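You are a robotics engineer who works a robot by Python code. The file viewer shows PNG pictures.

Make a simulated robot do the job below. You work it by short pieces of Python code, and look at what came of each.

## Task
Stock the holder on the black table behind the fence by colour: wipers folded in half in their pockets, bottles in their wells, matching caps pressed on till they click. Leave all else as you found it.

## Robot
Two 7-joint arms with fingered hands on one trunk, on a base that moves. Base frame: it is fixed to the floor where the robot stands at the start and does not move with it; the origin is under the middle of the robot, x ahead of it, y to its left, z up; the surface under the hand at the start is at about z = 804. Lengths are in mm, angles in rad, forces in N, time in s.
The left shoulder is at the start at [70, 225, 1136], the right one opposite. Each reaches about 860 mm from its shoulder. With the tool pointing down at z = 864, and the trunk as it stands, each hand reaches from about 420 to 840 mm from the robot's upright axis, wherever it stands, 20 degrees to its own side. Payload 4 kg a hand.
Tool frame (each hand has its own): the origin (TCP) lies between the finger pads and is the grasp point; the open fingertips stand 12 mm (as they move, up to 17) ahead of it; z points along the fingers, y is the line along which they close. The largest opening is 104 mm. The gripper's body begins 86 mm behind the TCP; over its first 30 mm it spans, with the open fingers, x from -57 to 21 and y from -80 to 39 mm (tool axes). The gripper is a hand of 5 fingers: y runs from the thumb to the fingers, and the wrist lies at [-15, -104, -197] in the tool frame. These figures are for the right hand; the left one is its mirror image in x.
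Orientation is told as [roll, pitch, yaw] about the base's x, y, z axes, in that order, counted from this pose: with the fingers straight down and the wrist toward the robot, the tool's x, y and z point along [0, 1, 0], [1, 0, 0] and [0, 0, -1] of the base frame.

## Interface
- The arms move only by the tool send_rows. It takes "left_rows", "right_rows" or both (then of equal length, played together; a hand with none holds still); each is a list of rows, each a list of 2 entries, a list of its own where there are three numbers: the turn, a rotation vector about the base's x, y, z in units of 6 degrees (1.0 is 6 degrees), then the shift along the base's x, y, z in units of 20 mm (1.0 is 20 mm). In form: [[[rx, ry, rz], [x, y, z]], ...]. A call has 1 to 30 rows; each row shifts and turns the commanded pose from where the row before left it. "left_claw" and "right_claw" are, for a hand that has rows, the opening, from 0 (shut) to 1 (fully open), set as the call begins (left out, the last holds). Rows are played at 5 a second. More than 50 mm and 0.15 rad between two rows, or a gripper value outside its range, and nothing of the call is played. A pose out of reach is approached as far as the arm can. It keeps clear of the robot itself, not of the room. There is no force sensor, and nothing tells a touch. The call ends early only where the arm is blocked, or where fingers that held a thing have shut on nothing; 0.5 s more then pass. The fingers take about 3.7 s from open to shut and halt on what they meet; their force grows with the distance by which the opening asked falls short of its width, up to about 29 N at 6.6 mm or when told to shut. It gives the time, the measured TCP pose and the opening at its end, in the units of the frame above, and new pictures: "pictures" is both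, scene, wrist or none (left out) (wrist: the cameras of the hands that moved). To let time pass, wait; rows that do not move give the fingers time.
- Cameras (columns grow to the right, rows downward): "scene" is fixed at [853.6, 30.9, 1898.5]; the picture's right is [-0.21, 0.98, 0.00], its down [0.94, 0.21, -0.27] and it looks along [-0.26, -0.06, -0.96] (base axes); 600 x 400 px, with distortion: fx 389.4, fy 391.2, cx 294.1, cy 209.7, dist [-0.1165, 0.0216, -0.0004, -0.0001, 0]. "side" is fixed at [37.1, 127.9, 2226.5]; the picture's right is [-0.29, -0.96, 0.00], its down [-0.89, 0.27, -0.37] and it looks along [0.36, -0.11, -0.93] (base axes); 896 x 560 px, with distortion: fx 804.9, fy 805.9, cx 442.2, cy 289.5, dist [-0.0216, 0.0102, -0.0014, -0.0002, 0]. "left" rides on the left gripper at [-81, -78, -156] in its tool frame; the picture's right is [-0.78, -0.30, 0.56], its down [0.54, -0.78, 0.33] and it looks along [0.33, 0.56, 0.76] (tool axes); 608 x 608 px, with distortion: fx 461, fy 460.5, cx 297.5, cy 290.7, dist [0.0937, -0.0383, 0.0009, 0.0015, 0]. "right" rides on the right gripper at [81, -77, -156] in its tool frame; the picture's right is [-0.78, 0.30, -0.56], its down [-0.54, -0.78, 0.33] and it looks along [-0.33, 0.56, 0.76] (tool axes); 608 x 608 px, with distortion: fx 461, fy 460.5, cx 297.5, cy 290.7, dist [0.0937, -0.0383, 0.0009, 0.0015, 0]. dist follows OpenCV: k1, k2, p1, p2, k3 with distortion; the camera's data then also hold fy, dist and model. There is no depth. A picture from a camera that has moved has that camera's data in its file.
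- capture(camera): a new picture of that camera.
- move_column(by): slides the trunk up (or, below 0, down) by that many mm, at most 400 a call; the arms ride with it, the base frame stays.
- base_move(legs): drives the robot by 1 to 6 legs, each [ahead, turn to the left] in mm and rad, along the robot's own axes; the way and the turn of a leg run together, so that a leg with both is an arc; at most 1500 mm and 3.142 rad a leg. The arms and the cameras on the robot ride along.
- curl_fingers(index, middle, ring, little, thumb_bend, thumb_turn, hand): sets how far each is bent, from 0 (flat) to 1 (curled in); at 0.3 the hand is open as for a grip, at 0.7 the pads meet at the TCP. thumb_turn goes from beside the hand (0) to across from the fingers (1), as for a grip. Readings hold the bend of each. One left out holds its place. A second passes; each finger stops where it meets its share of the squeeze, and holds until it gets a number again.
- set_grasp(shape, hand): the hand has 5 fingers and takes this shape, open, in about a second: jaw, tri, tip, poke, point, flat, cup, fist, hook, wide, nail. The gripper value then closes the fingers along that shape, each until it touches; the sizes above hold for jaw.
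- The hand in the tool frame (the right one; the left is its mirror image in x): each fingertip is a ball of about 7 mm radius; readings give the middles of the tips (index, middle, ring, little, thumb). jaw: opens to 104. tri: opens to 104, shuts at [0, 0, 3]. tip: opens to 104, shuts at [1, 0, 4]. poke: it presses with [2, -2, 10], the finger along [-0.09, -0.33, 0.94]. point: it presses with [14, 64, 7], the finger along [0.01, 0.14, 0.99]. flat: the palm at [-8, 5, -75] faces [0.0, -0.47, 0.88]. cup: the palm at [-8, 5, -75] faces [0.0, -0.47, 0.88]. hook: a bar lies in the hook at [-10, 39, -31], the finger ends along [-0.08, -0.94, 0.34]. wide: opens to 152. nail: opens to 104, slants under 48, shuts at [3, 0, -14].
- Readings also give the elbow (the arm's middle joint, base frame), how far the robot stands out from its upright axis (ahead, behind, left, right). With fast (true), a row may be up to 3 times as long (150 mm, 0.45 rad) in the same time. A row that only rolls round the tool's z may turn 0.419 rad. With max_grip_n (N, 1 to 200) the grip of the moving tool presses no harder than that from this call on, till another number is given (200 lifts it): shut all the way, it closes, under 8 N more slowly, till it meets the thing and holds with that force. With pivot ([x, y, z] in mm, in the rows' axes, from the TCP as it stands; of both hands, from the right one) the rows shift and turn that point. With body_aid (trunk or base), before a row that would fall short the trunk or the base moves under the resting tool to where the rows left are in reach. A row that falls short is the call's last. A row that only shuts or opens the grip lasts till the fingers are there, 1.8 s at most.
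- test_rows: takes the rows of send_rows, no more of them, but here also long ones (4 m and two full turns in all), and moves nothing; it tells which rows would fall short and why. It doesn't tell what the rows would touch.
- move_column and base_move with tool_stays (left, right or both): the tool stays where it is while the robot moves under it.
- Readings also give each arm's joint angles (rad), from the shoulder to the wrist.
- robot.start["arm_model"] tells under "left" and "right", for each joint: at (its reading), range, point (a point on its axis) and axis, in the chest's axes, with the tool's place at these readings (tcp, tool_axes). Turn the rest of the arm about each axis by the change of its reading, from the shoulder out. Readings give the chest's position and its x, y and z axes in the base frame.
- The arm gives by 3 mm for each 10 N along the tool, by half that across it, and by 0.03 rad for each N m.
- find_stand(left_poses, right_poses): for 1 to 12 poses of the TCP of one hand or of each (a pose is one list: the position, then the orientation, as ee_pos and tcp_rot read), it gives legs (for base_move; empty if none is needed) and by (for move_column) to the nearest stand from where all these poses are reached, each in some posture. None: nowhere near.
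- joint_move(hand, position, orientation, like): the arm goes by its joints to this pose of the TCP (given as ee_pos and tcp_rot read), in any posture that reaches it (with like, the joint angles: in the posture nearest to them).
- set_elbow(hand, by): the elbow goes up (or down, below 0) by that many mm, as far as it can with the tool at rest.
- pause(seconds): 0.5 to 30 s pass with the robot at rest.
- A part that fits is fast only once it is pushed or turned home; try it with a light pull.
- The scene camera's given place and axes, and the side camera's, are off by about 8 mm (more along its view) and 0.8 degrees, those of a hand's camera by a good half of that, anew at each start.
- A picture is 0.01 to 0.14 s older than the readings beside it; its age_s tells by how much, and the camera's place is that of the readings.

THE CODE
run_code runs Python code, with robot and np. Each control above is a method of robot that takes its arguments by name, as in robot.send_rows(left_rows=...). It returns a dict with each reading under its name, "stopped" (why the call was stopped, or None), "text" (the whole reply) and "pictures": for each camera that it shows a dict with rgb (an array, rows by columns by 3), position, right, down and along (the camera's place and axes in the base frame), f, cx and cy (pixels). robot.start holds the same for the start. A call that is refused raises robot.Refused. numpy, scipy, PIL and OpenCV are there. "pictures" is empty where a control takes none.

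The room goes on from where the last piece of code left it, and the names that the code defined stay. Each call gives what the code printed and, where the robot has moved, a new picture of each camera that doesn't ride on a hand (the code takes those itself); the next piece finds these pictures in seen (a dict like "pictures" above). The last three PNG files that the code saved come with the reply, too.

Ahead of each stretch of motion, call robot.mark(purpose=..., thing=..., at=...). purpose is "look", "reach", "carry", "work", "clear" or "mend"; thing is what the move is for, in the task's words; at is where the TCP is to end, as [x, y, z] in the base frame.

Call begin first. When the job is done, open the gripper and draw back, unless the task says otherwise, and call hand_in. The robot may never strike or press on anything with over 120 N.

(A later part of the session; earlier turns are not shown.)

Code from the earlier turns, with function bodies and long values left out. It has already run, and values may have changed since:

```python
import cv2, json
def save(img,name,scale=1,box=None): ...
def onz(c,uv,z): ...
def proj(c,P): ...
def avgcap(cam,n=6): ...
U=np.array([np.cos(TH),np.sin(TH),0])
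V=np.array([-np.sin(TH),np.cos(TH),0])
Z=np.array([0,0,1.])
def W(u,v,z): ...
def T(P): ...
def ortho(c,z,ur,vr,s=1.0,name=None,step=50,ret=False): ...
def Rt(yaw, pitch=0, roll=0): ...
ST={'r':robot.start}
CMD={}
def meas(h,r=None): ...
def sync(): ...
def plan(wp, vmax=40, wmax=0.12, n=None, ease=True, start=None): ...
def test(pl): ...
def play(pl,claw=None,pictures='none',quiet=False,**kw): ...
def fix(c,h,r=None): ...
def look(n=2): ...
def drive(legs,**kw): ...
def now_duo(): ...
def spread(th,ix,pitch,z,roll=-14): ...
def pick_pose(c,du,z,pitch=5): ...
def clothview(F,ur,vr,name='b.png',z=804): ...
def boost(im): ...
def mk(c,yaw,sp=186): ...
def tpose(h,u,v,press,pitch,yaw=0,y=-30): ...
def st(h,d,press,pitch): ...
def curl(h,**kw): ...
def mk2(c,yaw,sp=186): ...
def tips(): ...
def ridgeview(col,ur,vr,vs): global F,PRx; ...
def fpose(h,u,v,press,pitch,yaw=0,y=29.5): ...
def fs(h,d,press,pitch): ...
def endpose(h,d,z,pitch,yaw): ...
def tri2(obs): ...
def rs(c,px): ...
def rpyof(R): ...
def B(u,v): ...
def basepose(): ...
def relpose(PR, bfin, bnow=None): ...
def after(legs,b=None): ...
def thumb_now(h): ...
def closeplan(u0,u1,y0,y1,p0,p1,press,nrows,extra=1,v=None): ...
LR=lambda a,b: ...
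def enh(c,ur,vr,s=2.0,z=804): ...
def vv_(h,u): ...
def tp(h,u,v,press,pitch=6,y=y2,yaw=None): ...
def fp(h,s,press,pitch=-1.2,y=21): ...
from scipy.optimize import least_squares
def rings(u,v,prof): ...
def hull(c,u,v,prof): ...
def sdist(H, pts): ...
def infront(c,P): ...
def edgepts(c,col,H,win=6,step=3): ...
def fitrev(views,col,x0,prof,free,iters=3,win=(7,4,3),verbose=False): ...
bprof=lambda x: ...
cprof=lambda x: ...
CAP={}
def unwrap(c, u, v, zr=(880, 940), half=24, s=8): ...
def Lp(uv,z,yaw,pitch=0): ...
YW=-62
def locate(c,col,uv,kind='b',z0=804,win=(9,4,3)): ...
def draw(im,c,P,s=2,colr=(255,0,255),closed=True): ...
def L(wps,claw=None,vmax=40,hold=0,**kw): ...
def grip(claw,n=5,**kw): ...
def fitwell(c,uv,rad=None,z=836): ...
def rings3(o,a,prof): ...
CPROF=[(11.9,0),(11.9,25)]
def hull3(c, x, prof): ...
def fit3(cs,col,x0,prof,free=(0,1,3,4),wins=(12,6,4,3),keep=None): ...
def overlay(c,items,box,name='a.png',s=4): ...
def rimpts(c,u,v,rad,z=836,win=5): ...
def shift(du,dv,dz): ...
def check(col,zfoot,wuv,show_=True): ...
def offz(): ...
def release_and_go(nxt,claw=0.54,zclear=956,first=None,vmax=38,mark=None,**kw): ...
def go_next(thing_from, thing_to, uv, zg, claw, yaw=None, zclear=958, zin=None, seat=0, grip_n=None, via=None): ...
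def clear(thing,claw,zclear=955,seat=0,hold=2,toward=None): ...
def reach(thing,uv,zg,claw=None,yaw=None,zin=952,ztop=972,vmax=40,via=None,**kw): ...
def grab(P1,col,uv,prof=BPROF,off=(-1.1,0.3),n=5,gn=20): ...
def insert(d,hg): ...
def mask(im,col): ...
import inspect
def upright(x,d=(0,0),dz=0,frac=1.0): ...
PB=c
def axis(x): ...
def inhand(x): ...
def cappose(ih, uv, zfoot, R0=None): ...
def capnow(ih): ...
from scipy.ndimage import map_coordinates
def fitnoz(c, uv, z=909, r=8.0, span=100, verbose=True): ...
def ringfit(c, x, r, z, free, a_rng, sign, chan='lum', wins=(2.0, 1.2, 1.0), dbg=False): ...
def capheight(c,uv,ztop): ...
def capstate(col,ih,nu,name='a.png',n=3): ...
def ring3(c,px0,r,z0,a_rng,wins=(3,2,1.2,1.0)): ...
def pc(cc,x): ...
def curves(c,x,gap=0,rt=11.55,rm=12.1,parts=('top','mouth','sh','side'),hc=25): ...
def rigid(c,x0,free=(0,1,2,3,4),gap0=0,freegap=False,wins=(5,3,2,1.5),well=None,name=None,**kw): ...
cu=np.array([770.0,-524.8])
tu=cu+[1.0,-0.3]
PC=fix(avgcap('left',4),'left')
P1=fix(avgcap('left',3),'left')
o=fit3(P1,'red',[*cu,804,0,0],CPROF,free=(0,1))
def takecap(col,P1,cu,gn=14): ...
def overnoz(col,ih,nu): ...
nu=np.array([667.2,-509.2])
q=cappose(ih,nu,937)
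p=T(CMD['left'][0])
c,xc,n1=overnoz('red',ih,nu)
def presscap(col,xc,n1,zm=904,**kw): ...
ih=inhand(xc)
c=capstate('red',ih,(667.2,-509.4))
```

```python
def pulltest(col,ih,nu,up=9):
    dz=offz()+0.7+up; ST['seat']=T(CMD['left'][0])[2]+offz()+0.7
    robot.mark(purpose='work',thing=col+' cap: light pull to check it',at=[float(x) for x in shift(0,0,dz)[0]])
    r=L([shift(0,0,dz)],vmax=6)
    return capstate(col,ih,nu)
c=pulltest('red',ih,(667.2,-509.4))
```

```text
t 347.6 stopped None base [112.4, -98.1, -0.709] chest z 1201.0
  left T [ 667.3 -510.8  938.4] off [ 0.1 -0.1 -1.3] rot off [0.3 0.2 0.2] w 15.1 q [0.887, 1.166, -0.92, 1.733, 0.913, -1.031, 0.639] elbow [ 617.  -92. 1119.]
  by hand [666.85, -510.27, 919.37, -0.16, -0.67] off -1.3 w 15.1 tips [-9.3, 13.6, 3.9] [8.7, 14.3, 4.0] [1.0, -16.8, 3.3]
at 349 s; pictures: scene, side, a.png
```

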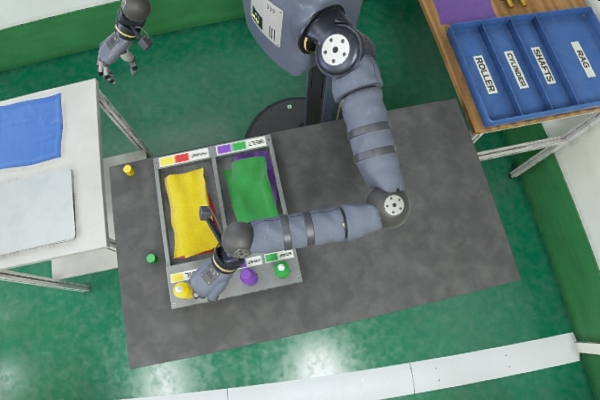

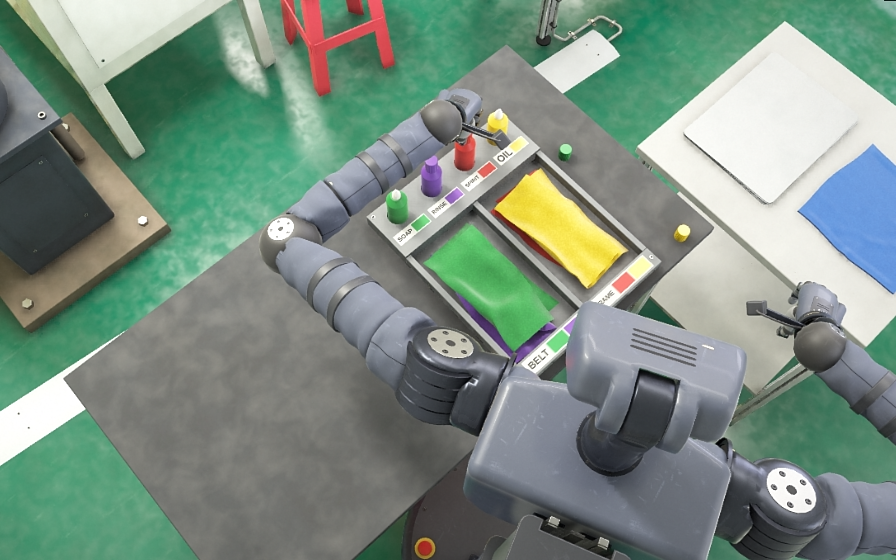

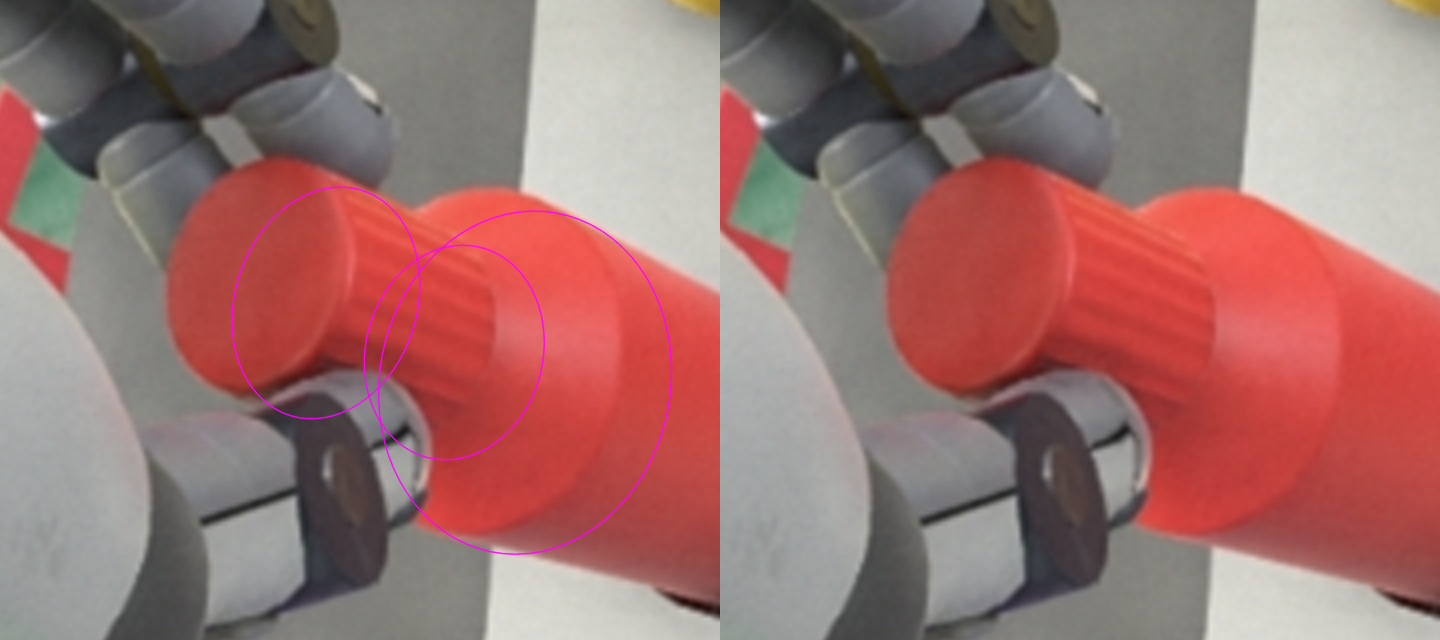

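```python
def setback(col,toward,claw=0.43):
    dz=ST['seat']-1.0-T(CMD['left'][0])[2]
    robot.mark(purpose='carry',thing=col+' bottle: back down in its well',at=[float(x) for x in shift(0,0,dz)[0]])
    L([shift(0,0,dz)],vmax=5)
    clear(col+' cap',claw,zclear=960,hold=3,toward=toward)
cu=np.array(CAP['green'][:2])
setback('red',cu)
PC=fix(avgcap('left',4),'left'); save(PC['rgb'],'b.png')
print('capped',rigid(PC,[667.3,-509.4,807,0,0],free=(0,1,3,4),freegap=True))
og=fit3(PC,'green',[*cu,804,0,0],CPROF,free=(0,1)); print(og[:3])
ny=fitnoz(PC,(667.5,-597))
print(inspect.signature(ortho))
```

```text
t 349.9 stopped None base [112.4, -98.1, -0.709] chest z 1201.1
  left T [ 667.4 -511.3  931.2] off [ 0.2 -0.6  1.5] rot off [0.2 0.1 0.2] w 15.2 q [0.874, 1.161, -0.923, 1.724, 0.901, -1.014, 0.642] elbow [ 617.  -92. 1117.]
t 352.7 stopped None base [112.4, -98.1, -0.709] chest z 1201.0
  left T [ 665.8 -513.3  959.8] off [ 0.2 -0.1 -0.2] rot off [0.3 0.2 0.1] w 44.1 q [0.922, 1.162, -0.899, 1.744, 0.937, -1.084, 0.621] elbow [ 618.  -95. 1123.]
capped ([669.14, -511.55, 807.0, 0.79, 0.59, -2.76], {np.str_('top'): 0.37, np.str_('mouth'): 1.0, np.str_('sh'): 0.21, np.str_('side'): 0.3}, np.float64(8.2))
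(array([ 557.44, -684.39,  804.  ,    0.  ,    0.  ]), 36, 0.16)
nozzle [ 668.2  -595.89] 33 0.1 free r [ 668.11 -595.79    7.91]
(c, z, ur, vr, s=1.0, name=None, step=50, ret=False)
at 353 s; pictures: scene, side, b.png
```

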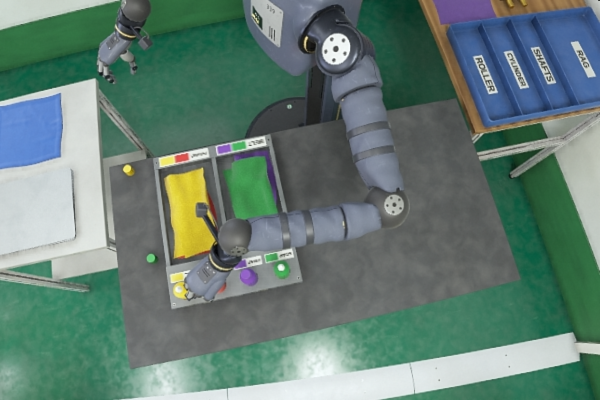

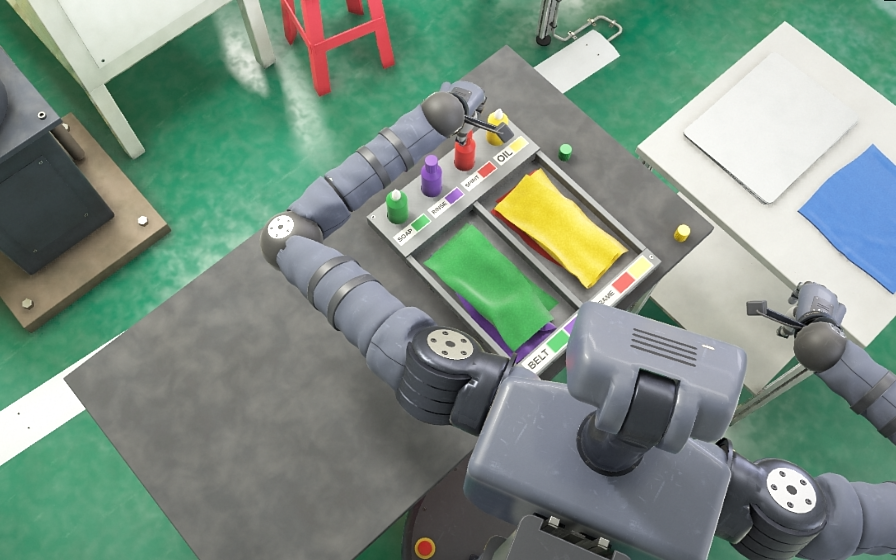

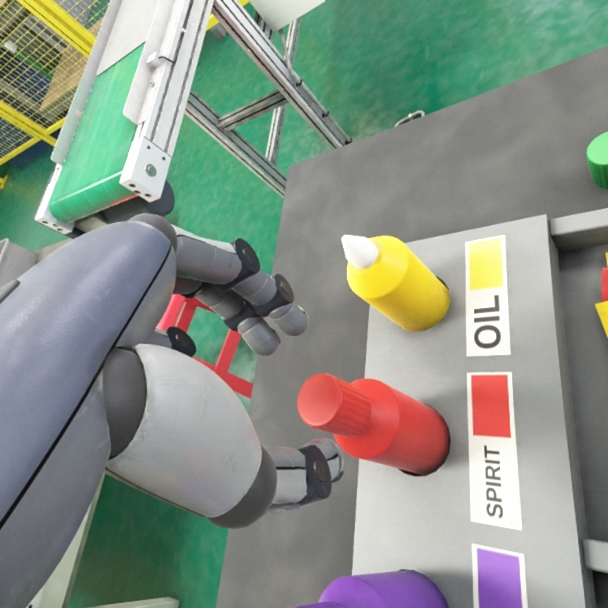

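```python
for g0,x0 in ((1.5,[667.3,-509.4,807,1.5,-0.5]),(1.5,[667.3,-509.4,807,2.5,-1])):
    print(rigid(PC,x0,free=(0,1,3,4),gap0=g0,freegap=True,well=np.array([667.9,-509.8]),name='b.png'))
for px in ((552,219),(600,209),(553,236),(546,215),(410,243)):
    print(px,T(onz(PC,np.array(px,float),836)).round(1))
print(fit3(PB,'green',[*cu,804,0,0],CPROF,free=(0,1))[:3])
C=look(2)
ortho(C['side'],836,(230,720),(-800,-560),s=2.0,name='a.png')
```

```text
([667.0, -509.62, 807.0, 1.9, -0.92, 1.0], {np.str_('top'): 0.14, np.str_('mouth'): 0.98, np.str_('sh'): 0.43, np.str_('side'): 0.19}, np.float64(7.7))
([667.0, -509.64, 807.0, 1.9, -0.9, 1.0], {np.str_('top'): 0.14, np.str_('mouth'): 0.94, np.str_('sh'): 0.43, np.str_('side'): 0.19}, np.float64(7.5))
(552, 219) [ 588.  -639.6  836. ]
(600, 209) [ 565. -640.  836.]
(553, 236) [ 588.1 -628.1  836. ]
(546, 215) [ 590.9 -643.1  836. ]
(410, 243) [ 675.5 -642.4  836. ]
(array([ 558.42, -681.98,  804.  ,    0.  ,    0.  ]), 52, 0.17)
at 353 s; pictures: b.png, a.png
```

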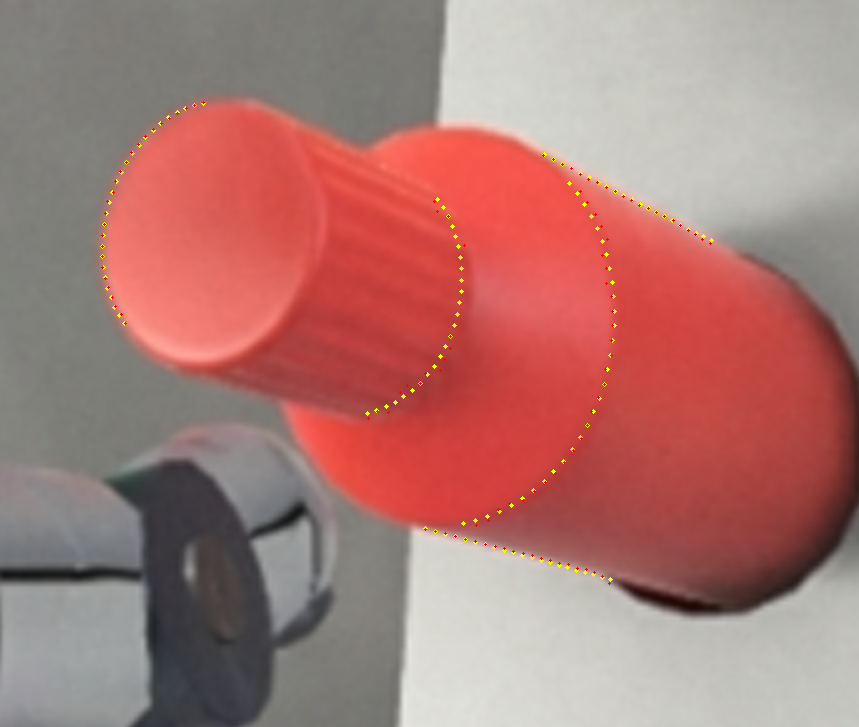

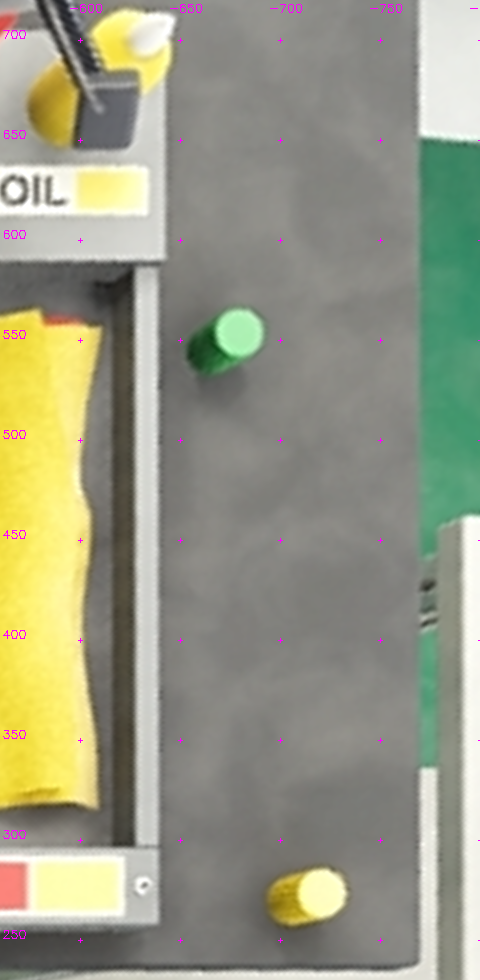

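```python
cu=np.array([555.5,-683.5]); tu=cu+[1.1,0.2]
for yw in (-30,-38,-45):
    wps=[Lp([615,-580],962,(YW+yw)/2),Lp([565,-668],915,yw),Lp(tu,860,yw),Lp(tu,823.5,yw)]
    pl=plan({'left':wps},vmax=32); print(yw,len(pl['left'])); test(pl)
```

```text
-30 12
every row is in reach
left fingertips at the last pose, as now bent (base frame): [[818.0, -402.0, 819.0], [820.0, -385.0, 819.0], [785.0, -366.0, 878.0], [786.0, -354.0, 885.0], [759.0, -388.0, 820.0]]
-38 12
every row is in reach
left fingertips at the last pose, as now bent (base frame): [[816.0, -406.0, 819.0], [820.0, -389.0, 819.0], [789.0, -365.0, 878.0], [791.0, -353.0, 885.0], [760.0, -384.0, 820.0]]
-45 12
every row is in reach
left fingertips at the last pose, as now bent (base frame): [[814.0, -409.0, 819.0], [820.0, -393.0, 819.0], [792.0, -365.0, 878.0], [795.0, -354.0, 885.0], [761.0, -380.0, 820.0]]
at 353 s; pictures: scene, side
```

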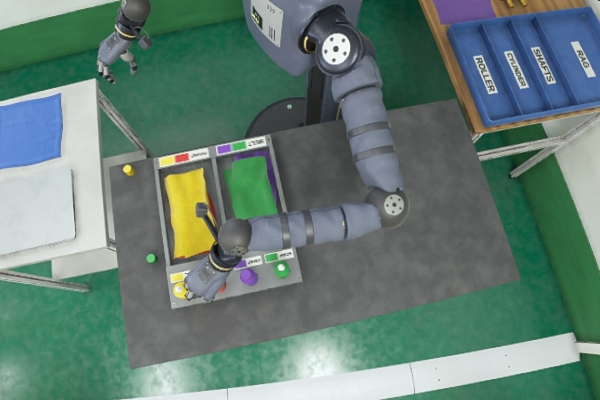

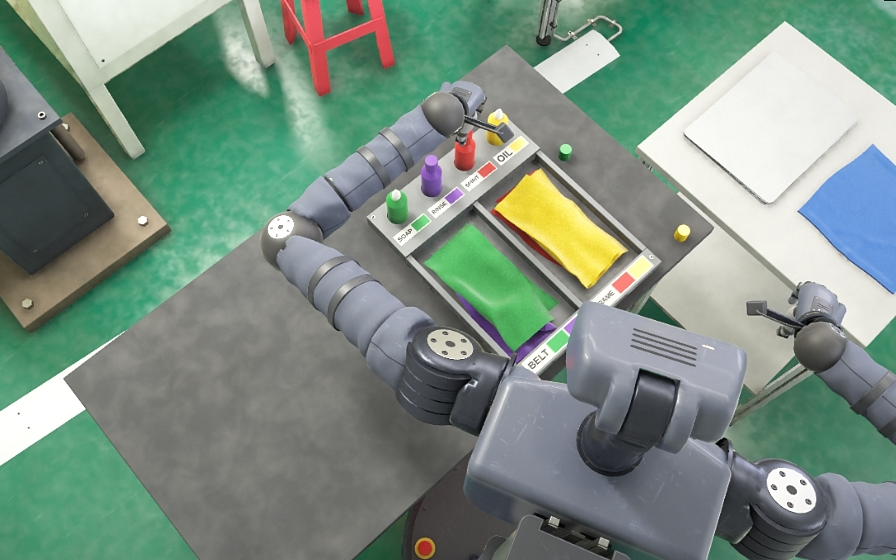

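```python
yw=-36
robot.mark(purpose='reach',thing='green cap',at=[float(x) for x in W(*tu,823)])
r=L([Lp([615,-580],962,(YW+yw)/2),Lp([565,-670],915,yw),Lp(tu,860,yw),Lp(tu,823.5,yw)],0.41,vmax=32)
P1=fix(avgcap('left',3),'left')
o=fit3(P1,'green',[*cu,804,0,0],CPROF,free=(0,1)); print(o[:3])
save(P1['rgb'],'b.png')
q=proj(P1,W(*o[0][:3]))[0].astype(int)
overlay(P1,[(o[0],CPROF)],(q[0]-130,q[1]-110,q[0]+90,q[1]+110))
```

```text
t 355.6 stopped None base [112.4, -98.1, -0.709] chest z 1199.9
  left T [ 556.8 -683.3  823.2] off [ 0.2 -0.  -0.3] rot off [ 0.1 -0.1  0.1] w 42.1 q [1.018, 0.412, -1.114, 1.115, 0.426, -1.265, 1.218] elbow [ 515. -303. 1045.]
(array([ 552.89, -686.02,  804.  ,    0.  ,    0.  ]), 103, 0.22)
at 356 s; pictures: scene, side, b.png, a.png
```

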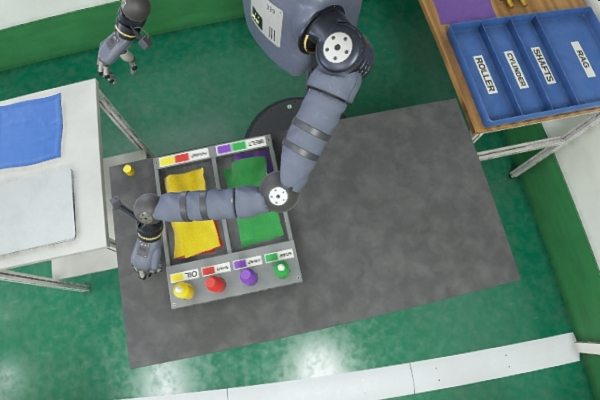

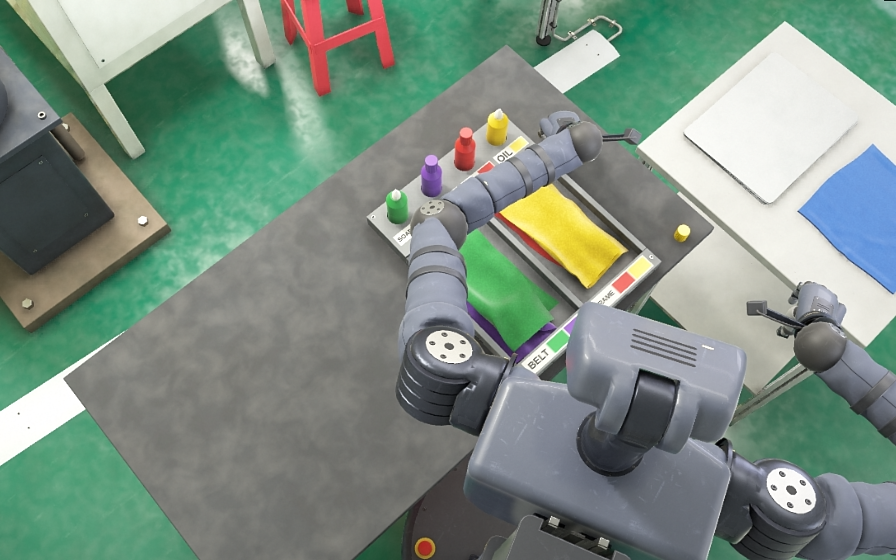

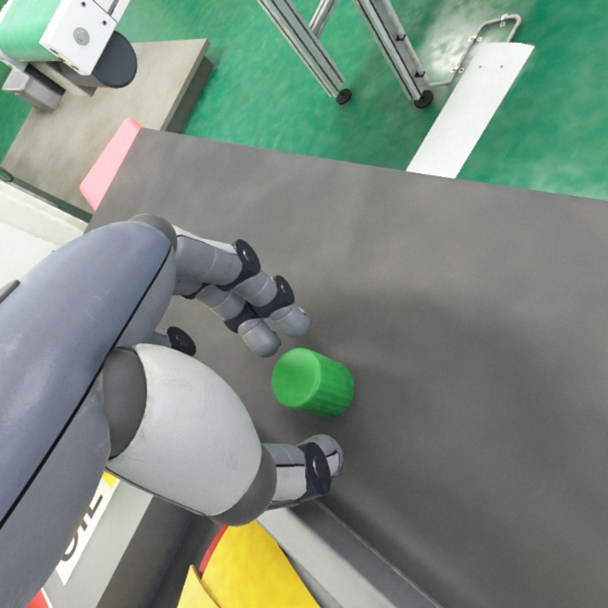

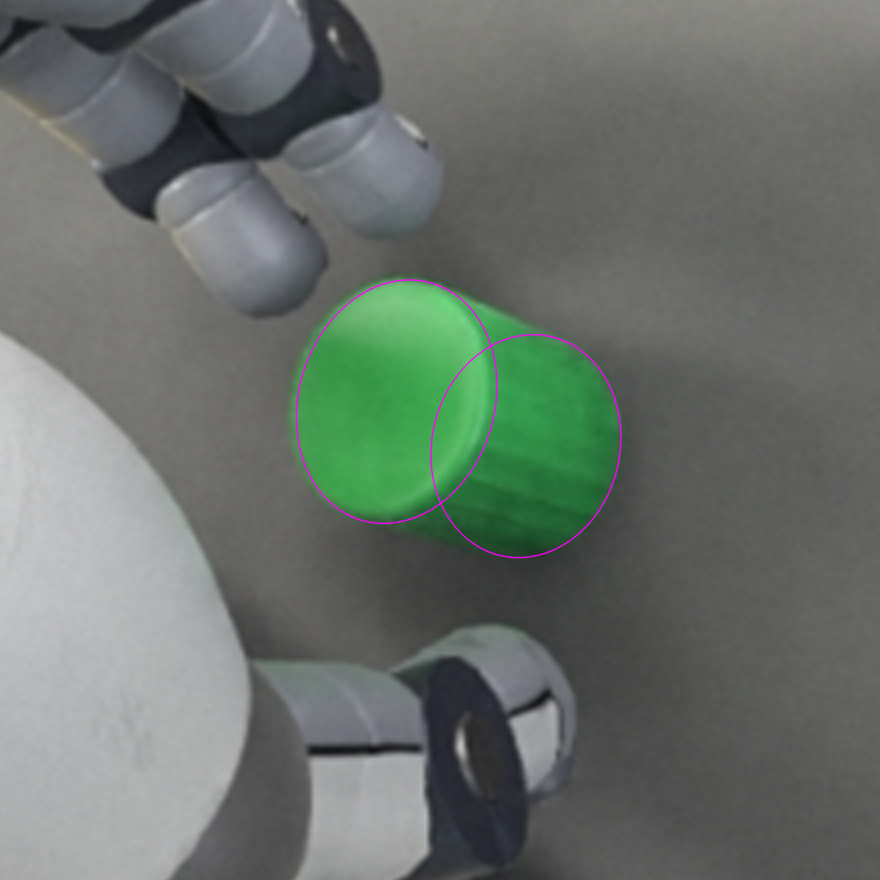

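```python
def takecap(col,P1,cu,gn=14,off=(-1.1,0.3)):
    hg=grab(P1,col,cu,prof=CPROF,gn=gn,n=6,off=off); print('  tips',ST['r']['left_fingertips'])
    c=fix(avgcap('left',3),'left'); p=T(meas('left')[0]); o=fit3(c,col,[p[0]-1,p[1],804.3,0,0],CPROF); print('  in hand',o[:3])
    return inhand(o[0])
ih=takecap('green',P1,(553,-686),off=(-1.1,-0.2))
nu=np.array([668.0,-333.2]); q=cappose(ih,nu,937,Rt(-48,0))
robot.mark(purpose='carry',thing='green cap',at=[float(x) for x in q[0]])
p=T(CMD['left'][0])
r=L([Lp(p[:2]+[0,1],865,yw),Lp([565,-620],935,yw-3),(W(615,-430,966),q[1]),(W(658,-345,964),q[1]),q],vmax=40)
c,xc,n1=overnoz('green',ih,nu)
```

```text
found (array([ 552.89, -686.02,  804.  ,    0.  ,    0.  ]), 102, 0.22) shift [-2.8 -2.5]
t 357.3 stopped None base [112.4, -98.1, -0.709] chest z 1199.9
  left T [ 554.4 -686.   822.8] off [ 0.6 -0.2 -0.7] rot off [ 0.1 -0.1  0.1] w 15.1 q [1.019, 0.401, -1.114, 1.103, 0.422, -1.264, 1.22] elbow [ 512. -305. 1045.]
  tips [[-9.1, 16.4, 3.7], [9.1, 14.3, 3.8], [25.2, -7.3, -59.1], [36.2, -7.7, -65.6], [-0.1, -16.1, 3.2]]
  in hand (array([ 552.82, -685.97,  804.3 ,    4.42,   -1.9 ]), 99, 0.3)
t 360.6 stopped None base [112.4, -98.1, -0.709] chest z 1200.6
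  left T [ 668.5 -331.9  955.2] off [ 0.1  0.8 -0.4] rot off [ 0.2  0.2 -0.2] w 15.6 q [0.681, 1.803, -1.009, 2.187, 0.822, -0.784, 1.148] elbow [ 581.   55. 1253.]
nozzle [ 668.13 -333.5 ] 27 0.05 free r [ 668.06 -333.52    7.95]
  expected [668.11, -332.35, 936.64, 0.08, -0.22] seen [668.52, -332.08, 936.64, -3.27, -0.48] (97, 0.16) tips [[-9.1, 16.4, 3.7], [8.2, 12.8, 3.5], [25.0, -3.2, -65.0], [36.6, -4.7, -69.5], [-0.1, -16.1, 3.2]]
at 361 s; pictures: scene, side, a.png
```

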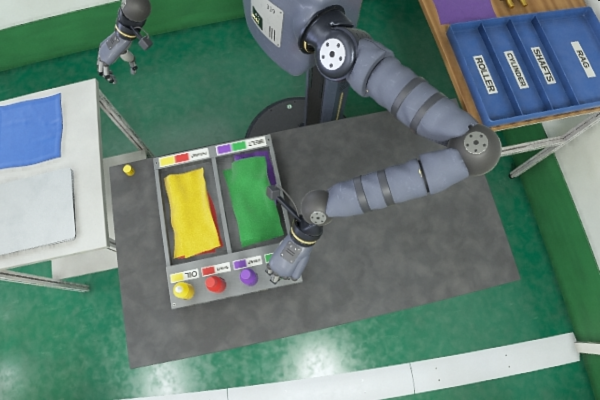

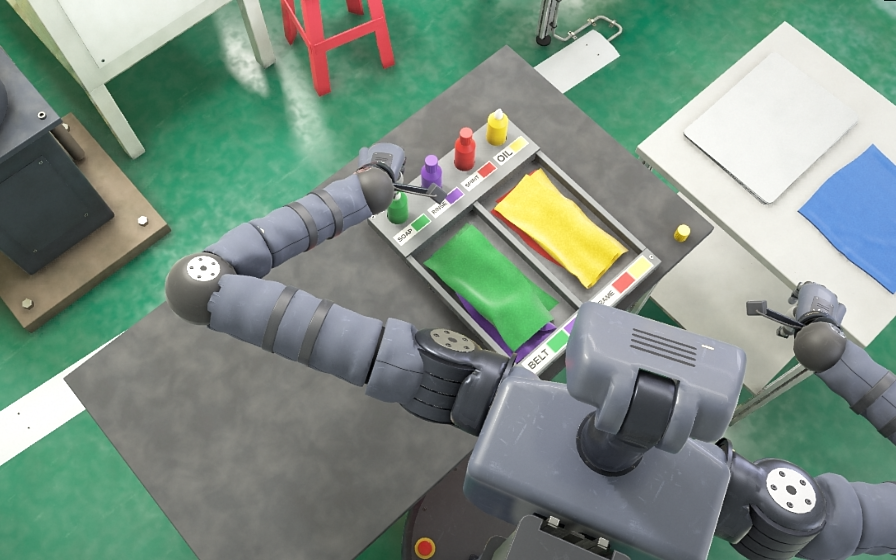

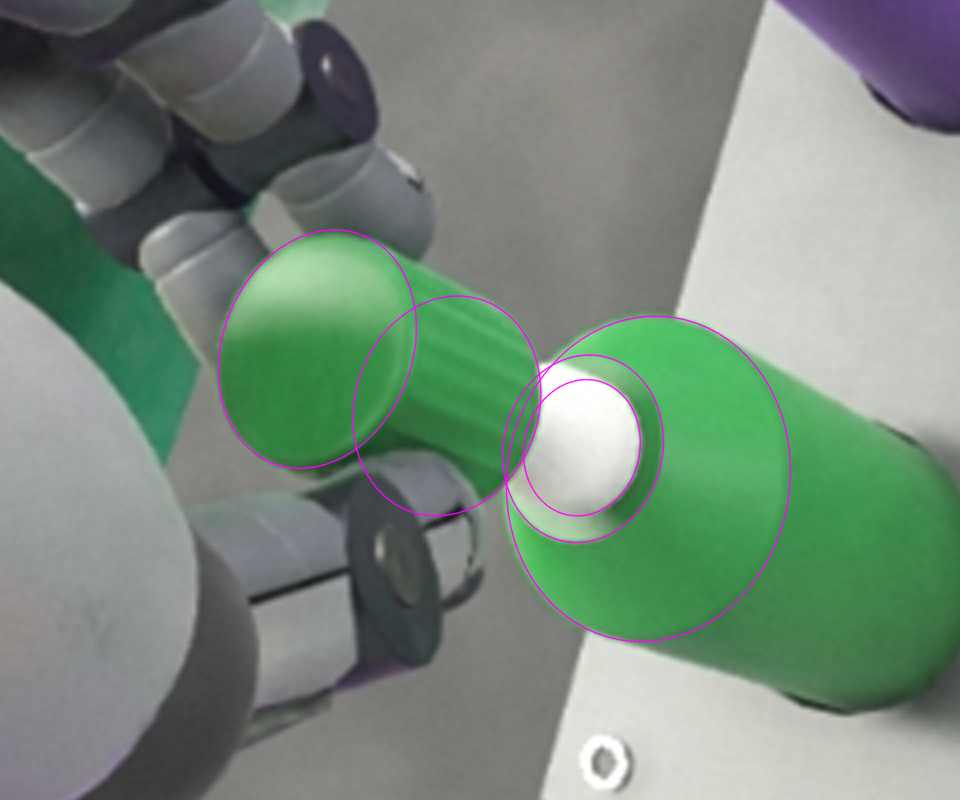

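```python
for h in (24.5,25,25.5,26):
    pr=[(11.9,0),(11.9,h)]
    print(h,fit3(P1,'green',[553,-686,804,0,0],pr)[:3], fit3(c,'green',xc,pr)[0].tolist())
```

```text
24.5 (array([ 5.5230e+02, -6.8603e+02,  8.0400e+02,  6.1000e+00,  7.0000e-01]), 120, 0.34) [668.27, -332.01, 936.64, -1.01, -0.79]
25 (array([ 5.5245e+02, -6.8600e+02,  8.0400e+02,  4.0900e+00,  3.6000e-01]), 121, 0.29) [668.52, -332.08, 936.64, -3.3, -0.46]
25.5 (array([ 5.5265e+02, -6.8597e+02,  8.0400e+02,  1.9400e+00, -2.0000e-02]), 121, 0.2) [668.73, -332.12, 936.64, -5.35, -0.2]
26 (array([ 5.5283e+02, -6.8595e+02,  8.0400e+02,  1.0000e-02, -3.3000e-01]), 121, 0.14) [668.91, -332.16, 936.64, -7.12, 0.03]
at 361 s; pictures: none, as the robot has not moved
```

```python
def capfit(c,x0,sh=(11.7,25.7,12.0,11.9),free=(0,1,3,4),wins=(4,2.5,1.5,1.2),name=None,shape=False,mrange=(-85,40)):
    # sh: top radius, height, mouth radius, side radius
    im=c['rgb'].astype(float); y=np.r_[x0,sh].astype(float); free=list(free); cp=np.array(c['position'])
    def pn(y):
        a=axis(y); o=W(*y[:3]); e1=cp-o; e1-=a*(e1@a); D=np.linalg.norm(e1); e1/=D; e2=np.cross(a,e1); P=[];TG=[];lab=[]
        for k,r,h,ang in (('top',y[5],y[6],np.arange(110,251,5)),('mouth',y[7],0,np.arange(mrange[0],mrange[1],5))):
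            n=np.outer(np.cos(np.radians(ang)),e1)+np.outer(np.sin(np.radians(ang)),e2); P+=list(o+h*a+r*n); TG+=list(np.cross(a,n)); lab+=[k]*len(n)
        th=-np.arccos(12/D); n=np.cos(th)*e1+np.sin(th)*e2
        for h in np.arange(2,24,1.0): P.append(o+h*a+y[8]*n); TG.append(a); lab.append('side')
        P=np.array(P); p=proj(c,P); t=proj(c,P+0.2*np.array(TG))-p; t/=np.linalg.norm(t,axis=1)[:,None]
        return p,np.stack([t[:,1],-t[:,0]],1),np.array(lab)
    for win in wins:
        p,n,lab=pn(y); ss=np.arange(-win,win+.01,0.1); Q=p[:,None]+ss[None,:,None]*n[:,None]
        v=np.stack([map_coordinates(im[...,k],[Q[...,1],Q[...,0]],order=3) for k in range(3)],-1); g=np.linalg.norm(np.gradient(v,axis=1),axis=2); i=g.argmax(1); ok=(i>0)&(i<len(ss)-1)
        E=Q[np.arange(len(p)),i]
        def res(f):
            z=y.copy(); z[free]=f; return ((pn(z)[0]-E)*n).sum(1)[ok]
        s=least_squares(res,y[free],loss='soft_l1',f_scale=0.2,jac=lambda f:np.stack([(res(f+0.05*d)-res(f-0.05*d))/0.1 for d in np.eye(len(f))],1)); y[free]=s.x
    S=6; I=cv2.resize(c['rgb'],None,fx=S,fy=S,interpolation=cv2.INTER_CUBIC); p=pn(y)[0]
    for a_,b_,k in zip(p,E,ok):
        cv2.circle(I,tuple(((a_+.5)*S-.5).round().astype(int)),2,(255,0,255),-1)
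        if k: cv2.circle(I,tuple(((b_+.5)*S-.5).round().astype(int)),1,(0,0,255),-1)
    m=(p.mean(0)*S).astype(int); ST['im']=I[m[1]-250:m[1]+330,m[0]-330:m[0]+350]
    return y.round(2),round(float(np.median(abs(s.fun))),2),int(ok.sum())
a=capfit(P1,[552.9,-686,804,0,0],free=(0,1,5,6,7),mrange=(-85,80)); print(a[0].tolist(),a[1:]); I1=ST['im']
a2=capfit(P1,[552.9,-686,804,0,0],sh=(11.9,25.7,11.9,11.9),free=(0,1,6),mrange=(-85,80)); print(a2[0].tolist(),a2[1:])
for shp in (a[0][5:],a2[0][5:]):
    b=capfit(c,xc,sh=shp); print(b[0].tolist(),b[1:])
    b=capfit(c,xc,sh=shp,free=(0,1,2,3,4)); print(b[0].tolist(),b[1:])
save(np.hstack([I1,ST['im']]),'a.png')
P,R=meas('left'); print('hand lean',np.degrees(np.arctan2(-R[:,2]@U,-R[:,2]@Z)),np.degrees(np.arctan2(-R[:,2]@V,-R[:,2]@Z)))
```

```text
[552.59, -686.04, 804.0, 0.0, 0.0, 11.5, 26.8, 11.63, 11.9] (0.17, 79)
[552.94, -685.97, 804.0, 0.0, 0.0, 11.9, 25.77, 11.9, 11.9] (0.25, 80)
[668.57, -332.02, 936.64, -6.83, 0.12, 11.5, 26.8, 11.63, 11.9] (0.11, 61)
[669.63, -331.99, 934.76, -4.69, -0.21, 11.5, 26.8, 11.63, 11.9] (0.13, 61)
[668.87, -331.96, 936.64, -6.67, -0.27, 11.9, 25.77, 11.9, 11.9] (0.14, 61)
[669.71, -332.28, 935.01, -4.52, 0.45, 11.9, 25.77, 11.9, 11.9] (0.22, 60)
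hand lean -4.039794774460159 2.542760451151261
at 361 s; pictures: a.png
```

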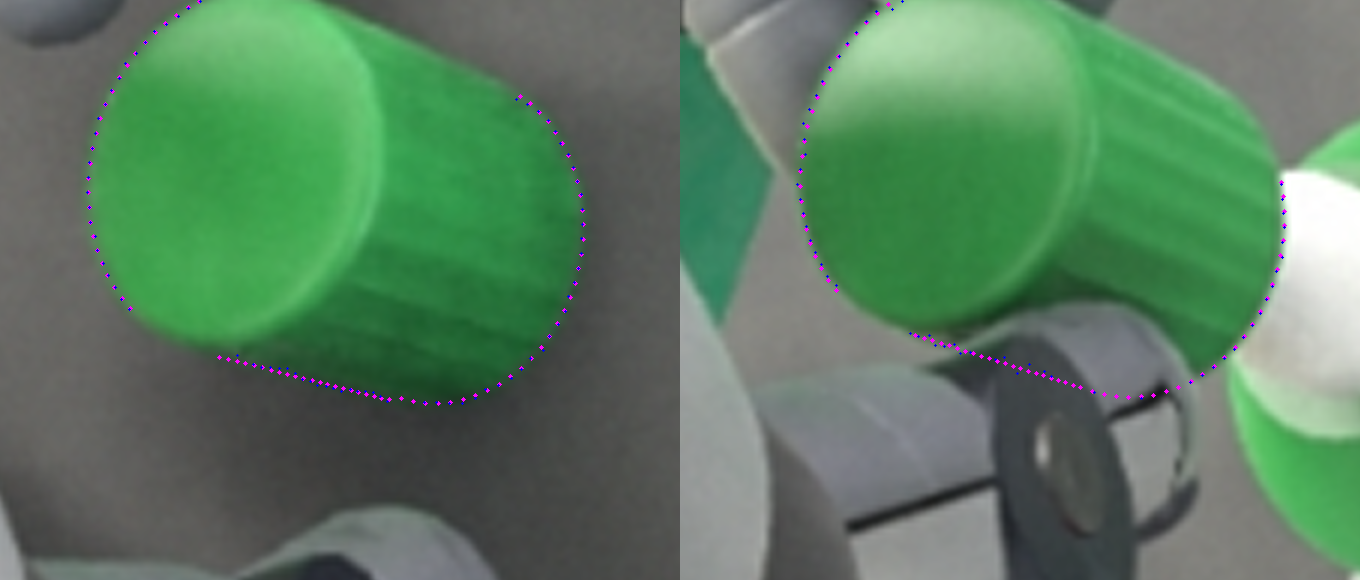

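```python
src=inspect.getsource(capfit).replace("th=-np.arccos","th=np.arccos").replace("mrange=(-85,40)","mrange=(-35,88)").replace("m[1]-250:m[1]+330","max(m[1]-200,0):max(m[1]-200,0)+520")
exec(src)
a=capfit(P1,[552.9,-686,804,0,0],free=(0,1,5,6,7,8),mrange=(-80,88)); print(a[0].tolist(),a[1:]); I1=ST['im']
a2=capfit(P1,[552.9,-686,804,0,0],sh=(11.7,25.7,11.9,11.9),free=(0,1,6),mrange=(-80,88)); print(a2[0].tolist(),a2[1:])
for shp in (a[0][5:],a2[0][5:]):
    for mr in ((-35,88),(25,88)):
        b=capfit(c,xc,sh=shp,mrange=mr); print(mr,b[0].tolist(),b[1:])
save(np.hstack([I1,ST['im']]),'a.png'); CSH=a2[0][5:]
```

```text
[552.63, -686.03, 804.0, 0.0, 0.0, 11.54, 26.69, 11.66, 11.92] (0.11, 84)
[552.93, -686.0, 804.0, 0.0, 0.0, 11.7, 26.08, 11.9, 11.9] (0.11, 83)
(-35, 88) [668.6, -332.14, 936.64, -6.93, 0.58, 11.54, 26.69, 11.66, 11.92] (0.22, 71)
(25, 88) [668.8, -332.37, 936.64, -7.5, 1.18, 11.54, 26.69, 11.66, 11.92] (0.21, 57)
(-35, 88) [668.89, -331.99, 936.64, -6.85, 0.02, 11.7, 26.08, 11.9, 11.9] (0.28, 75)
(25, 88) [669.05, -332.23, 936.64, -7.29, 0.72, 11.7, 26.08, 11.9, 11.9] (0.3, 62)
at 361 s; pictures: a.png
```

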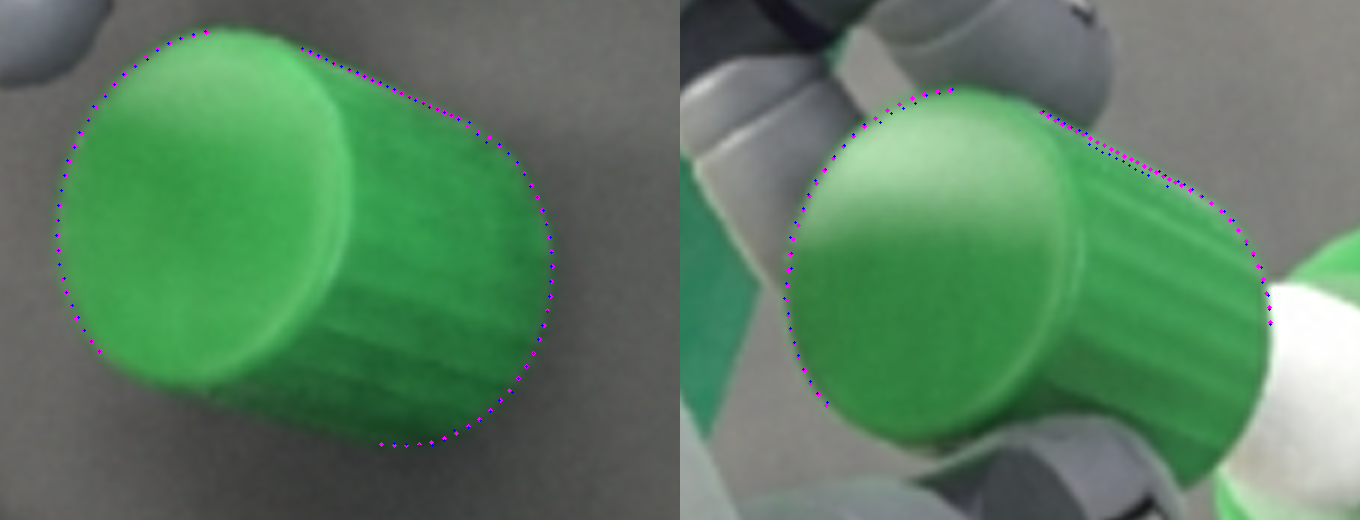

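```python
CPROF=[(11.9,0),(11.9,25.8)]
xc=np.array([669.0,-332.1,936.5,-7.0,0.3]); ih=inhand(xc)
def presscap(col,xc,n1,zm=904,frac=0.8,**kw):
    d=np.array(n1)-xc[:2]; q1=upright(xc,d,-7,frac); q2=(q1[0]+(914-(xc[2]-7))*Z,q1[1]); q3=(q1[0]+(zm-(xc[2]-7))*Z,q1[1])
    robot.mark(purpose='work',thing=col+' cap: press it on',at=[float(x) for x in q3[0]])
    a=plan({'left':[q1,q2]},vmax=6,wmax=0.05,ease=False)['left']
    b=[(q2[0]+(q3[0]-q2[0])*t,q3[1]) for t in (0.35,0.65,0.88,1,1)]
    r=play({'left':a+b},**kw)
    if r['stopped']: sync()
presscap('green',xc,(668.0,-333.5))
c=capstate('green',ih,(668.1,-333.5))
print(rigid(c,[668,-333.3,807,0,0],free=(0,1,3,4),gap0=1,freegap=True,well=np.array([667.8,-333.0])))
```

```text
t 362.6 stopped None base [112.4, -98.1, -0.709] chest z 1200.7
  left T [ 668.4 -334.4  928.9] off [-0.8 -0.3  5.9] rot off [-0.  -0.2 -0.1] w 15.9 q [0.646, 1.759, -1.026, 2.101, 0.909, -0.709, 1.091] elbow [ 587.   47. 1243.]
  by hand [667.22, -334.63, 910.23, -1.69, 0.37] off 5.87 w 15.9 tips [-8.9, 14.7, 3.6] [8.2, 12.8, 3.5] [-0.1, -16.1, 3.2]
([667.45, -333.33, 807.0, 0.63, -0.66, 1.51], {np.str_('top'): 0.27, np.str_('mouth'): 0.75, np.str_('sh'): 0.79, np.str_('side'): 0.06}, np.float64(9.2))
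at 363 s; pictures: scene, side, a.png
```

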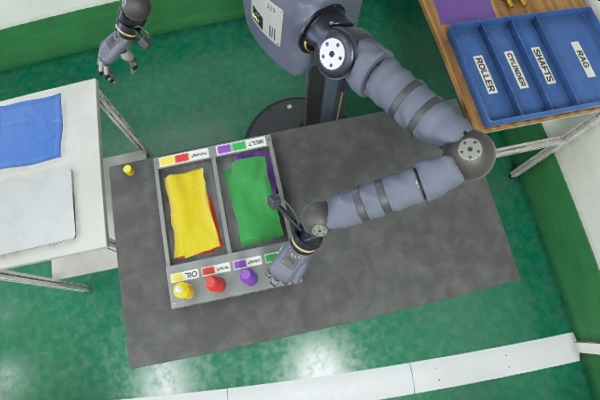

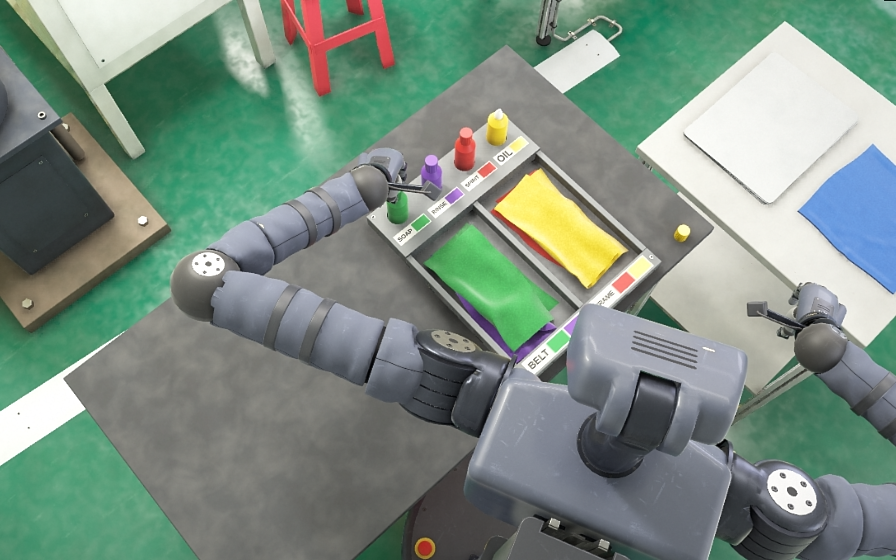

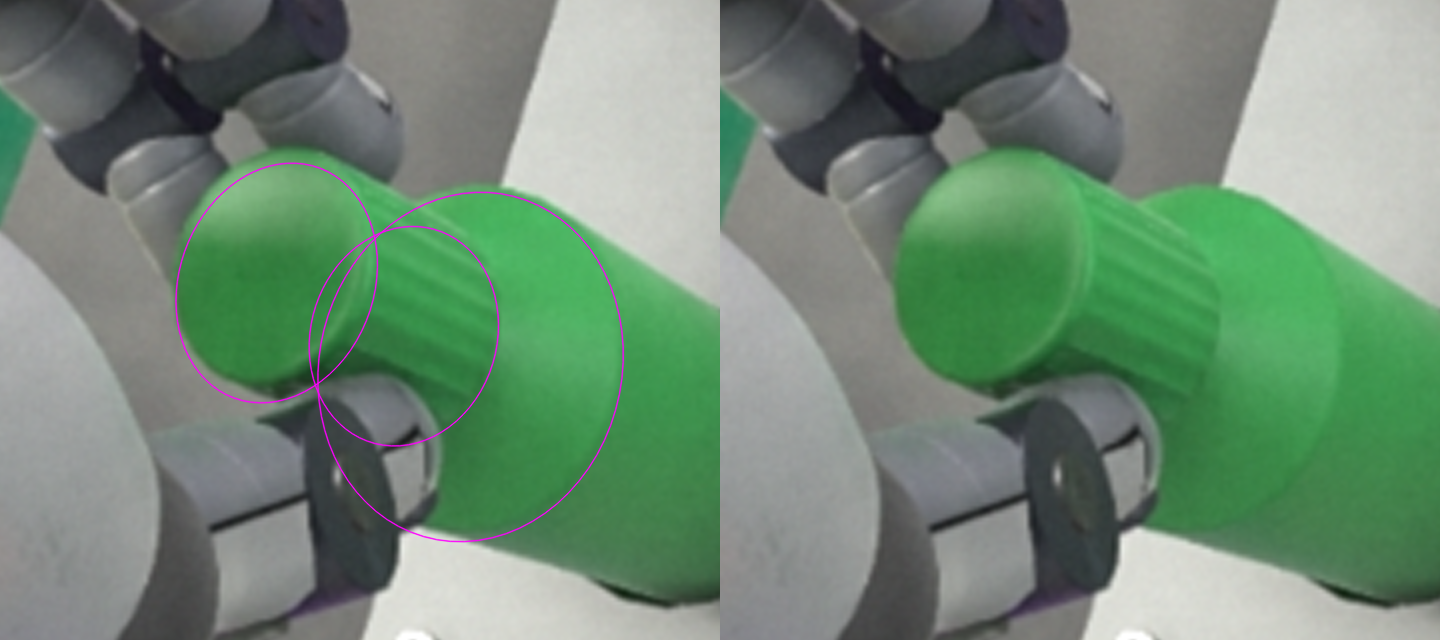

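```python
c=pulltest('green',ih,(668.1,-333.5))
```

```text
t 363.9 stopped None base [112.4, -98.1, -0.709] chest z 1200.6
  left T [ 669.8 -334.3  937.5] off [ 0.6 -0.1 -1.1] rot off [ 0.1  0.1 -0.1] w 15.8 q [0.651, 1.773, -1.004, 2.108, 0.958, -0.726, 1.058] elbow [ 585.   49. 1247.]
  by hand [668.52, -334.4, 918.84, -1.42, 0.07] off -1.1 w 15.8 tips [-9.1, 15.5, 3.5] [8.8, 14.3, 4.8] [-0.1, -16.1, 3.2]
at 364 s; pictures: scene, side, a.png
```

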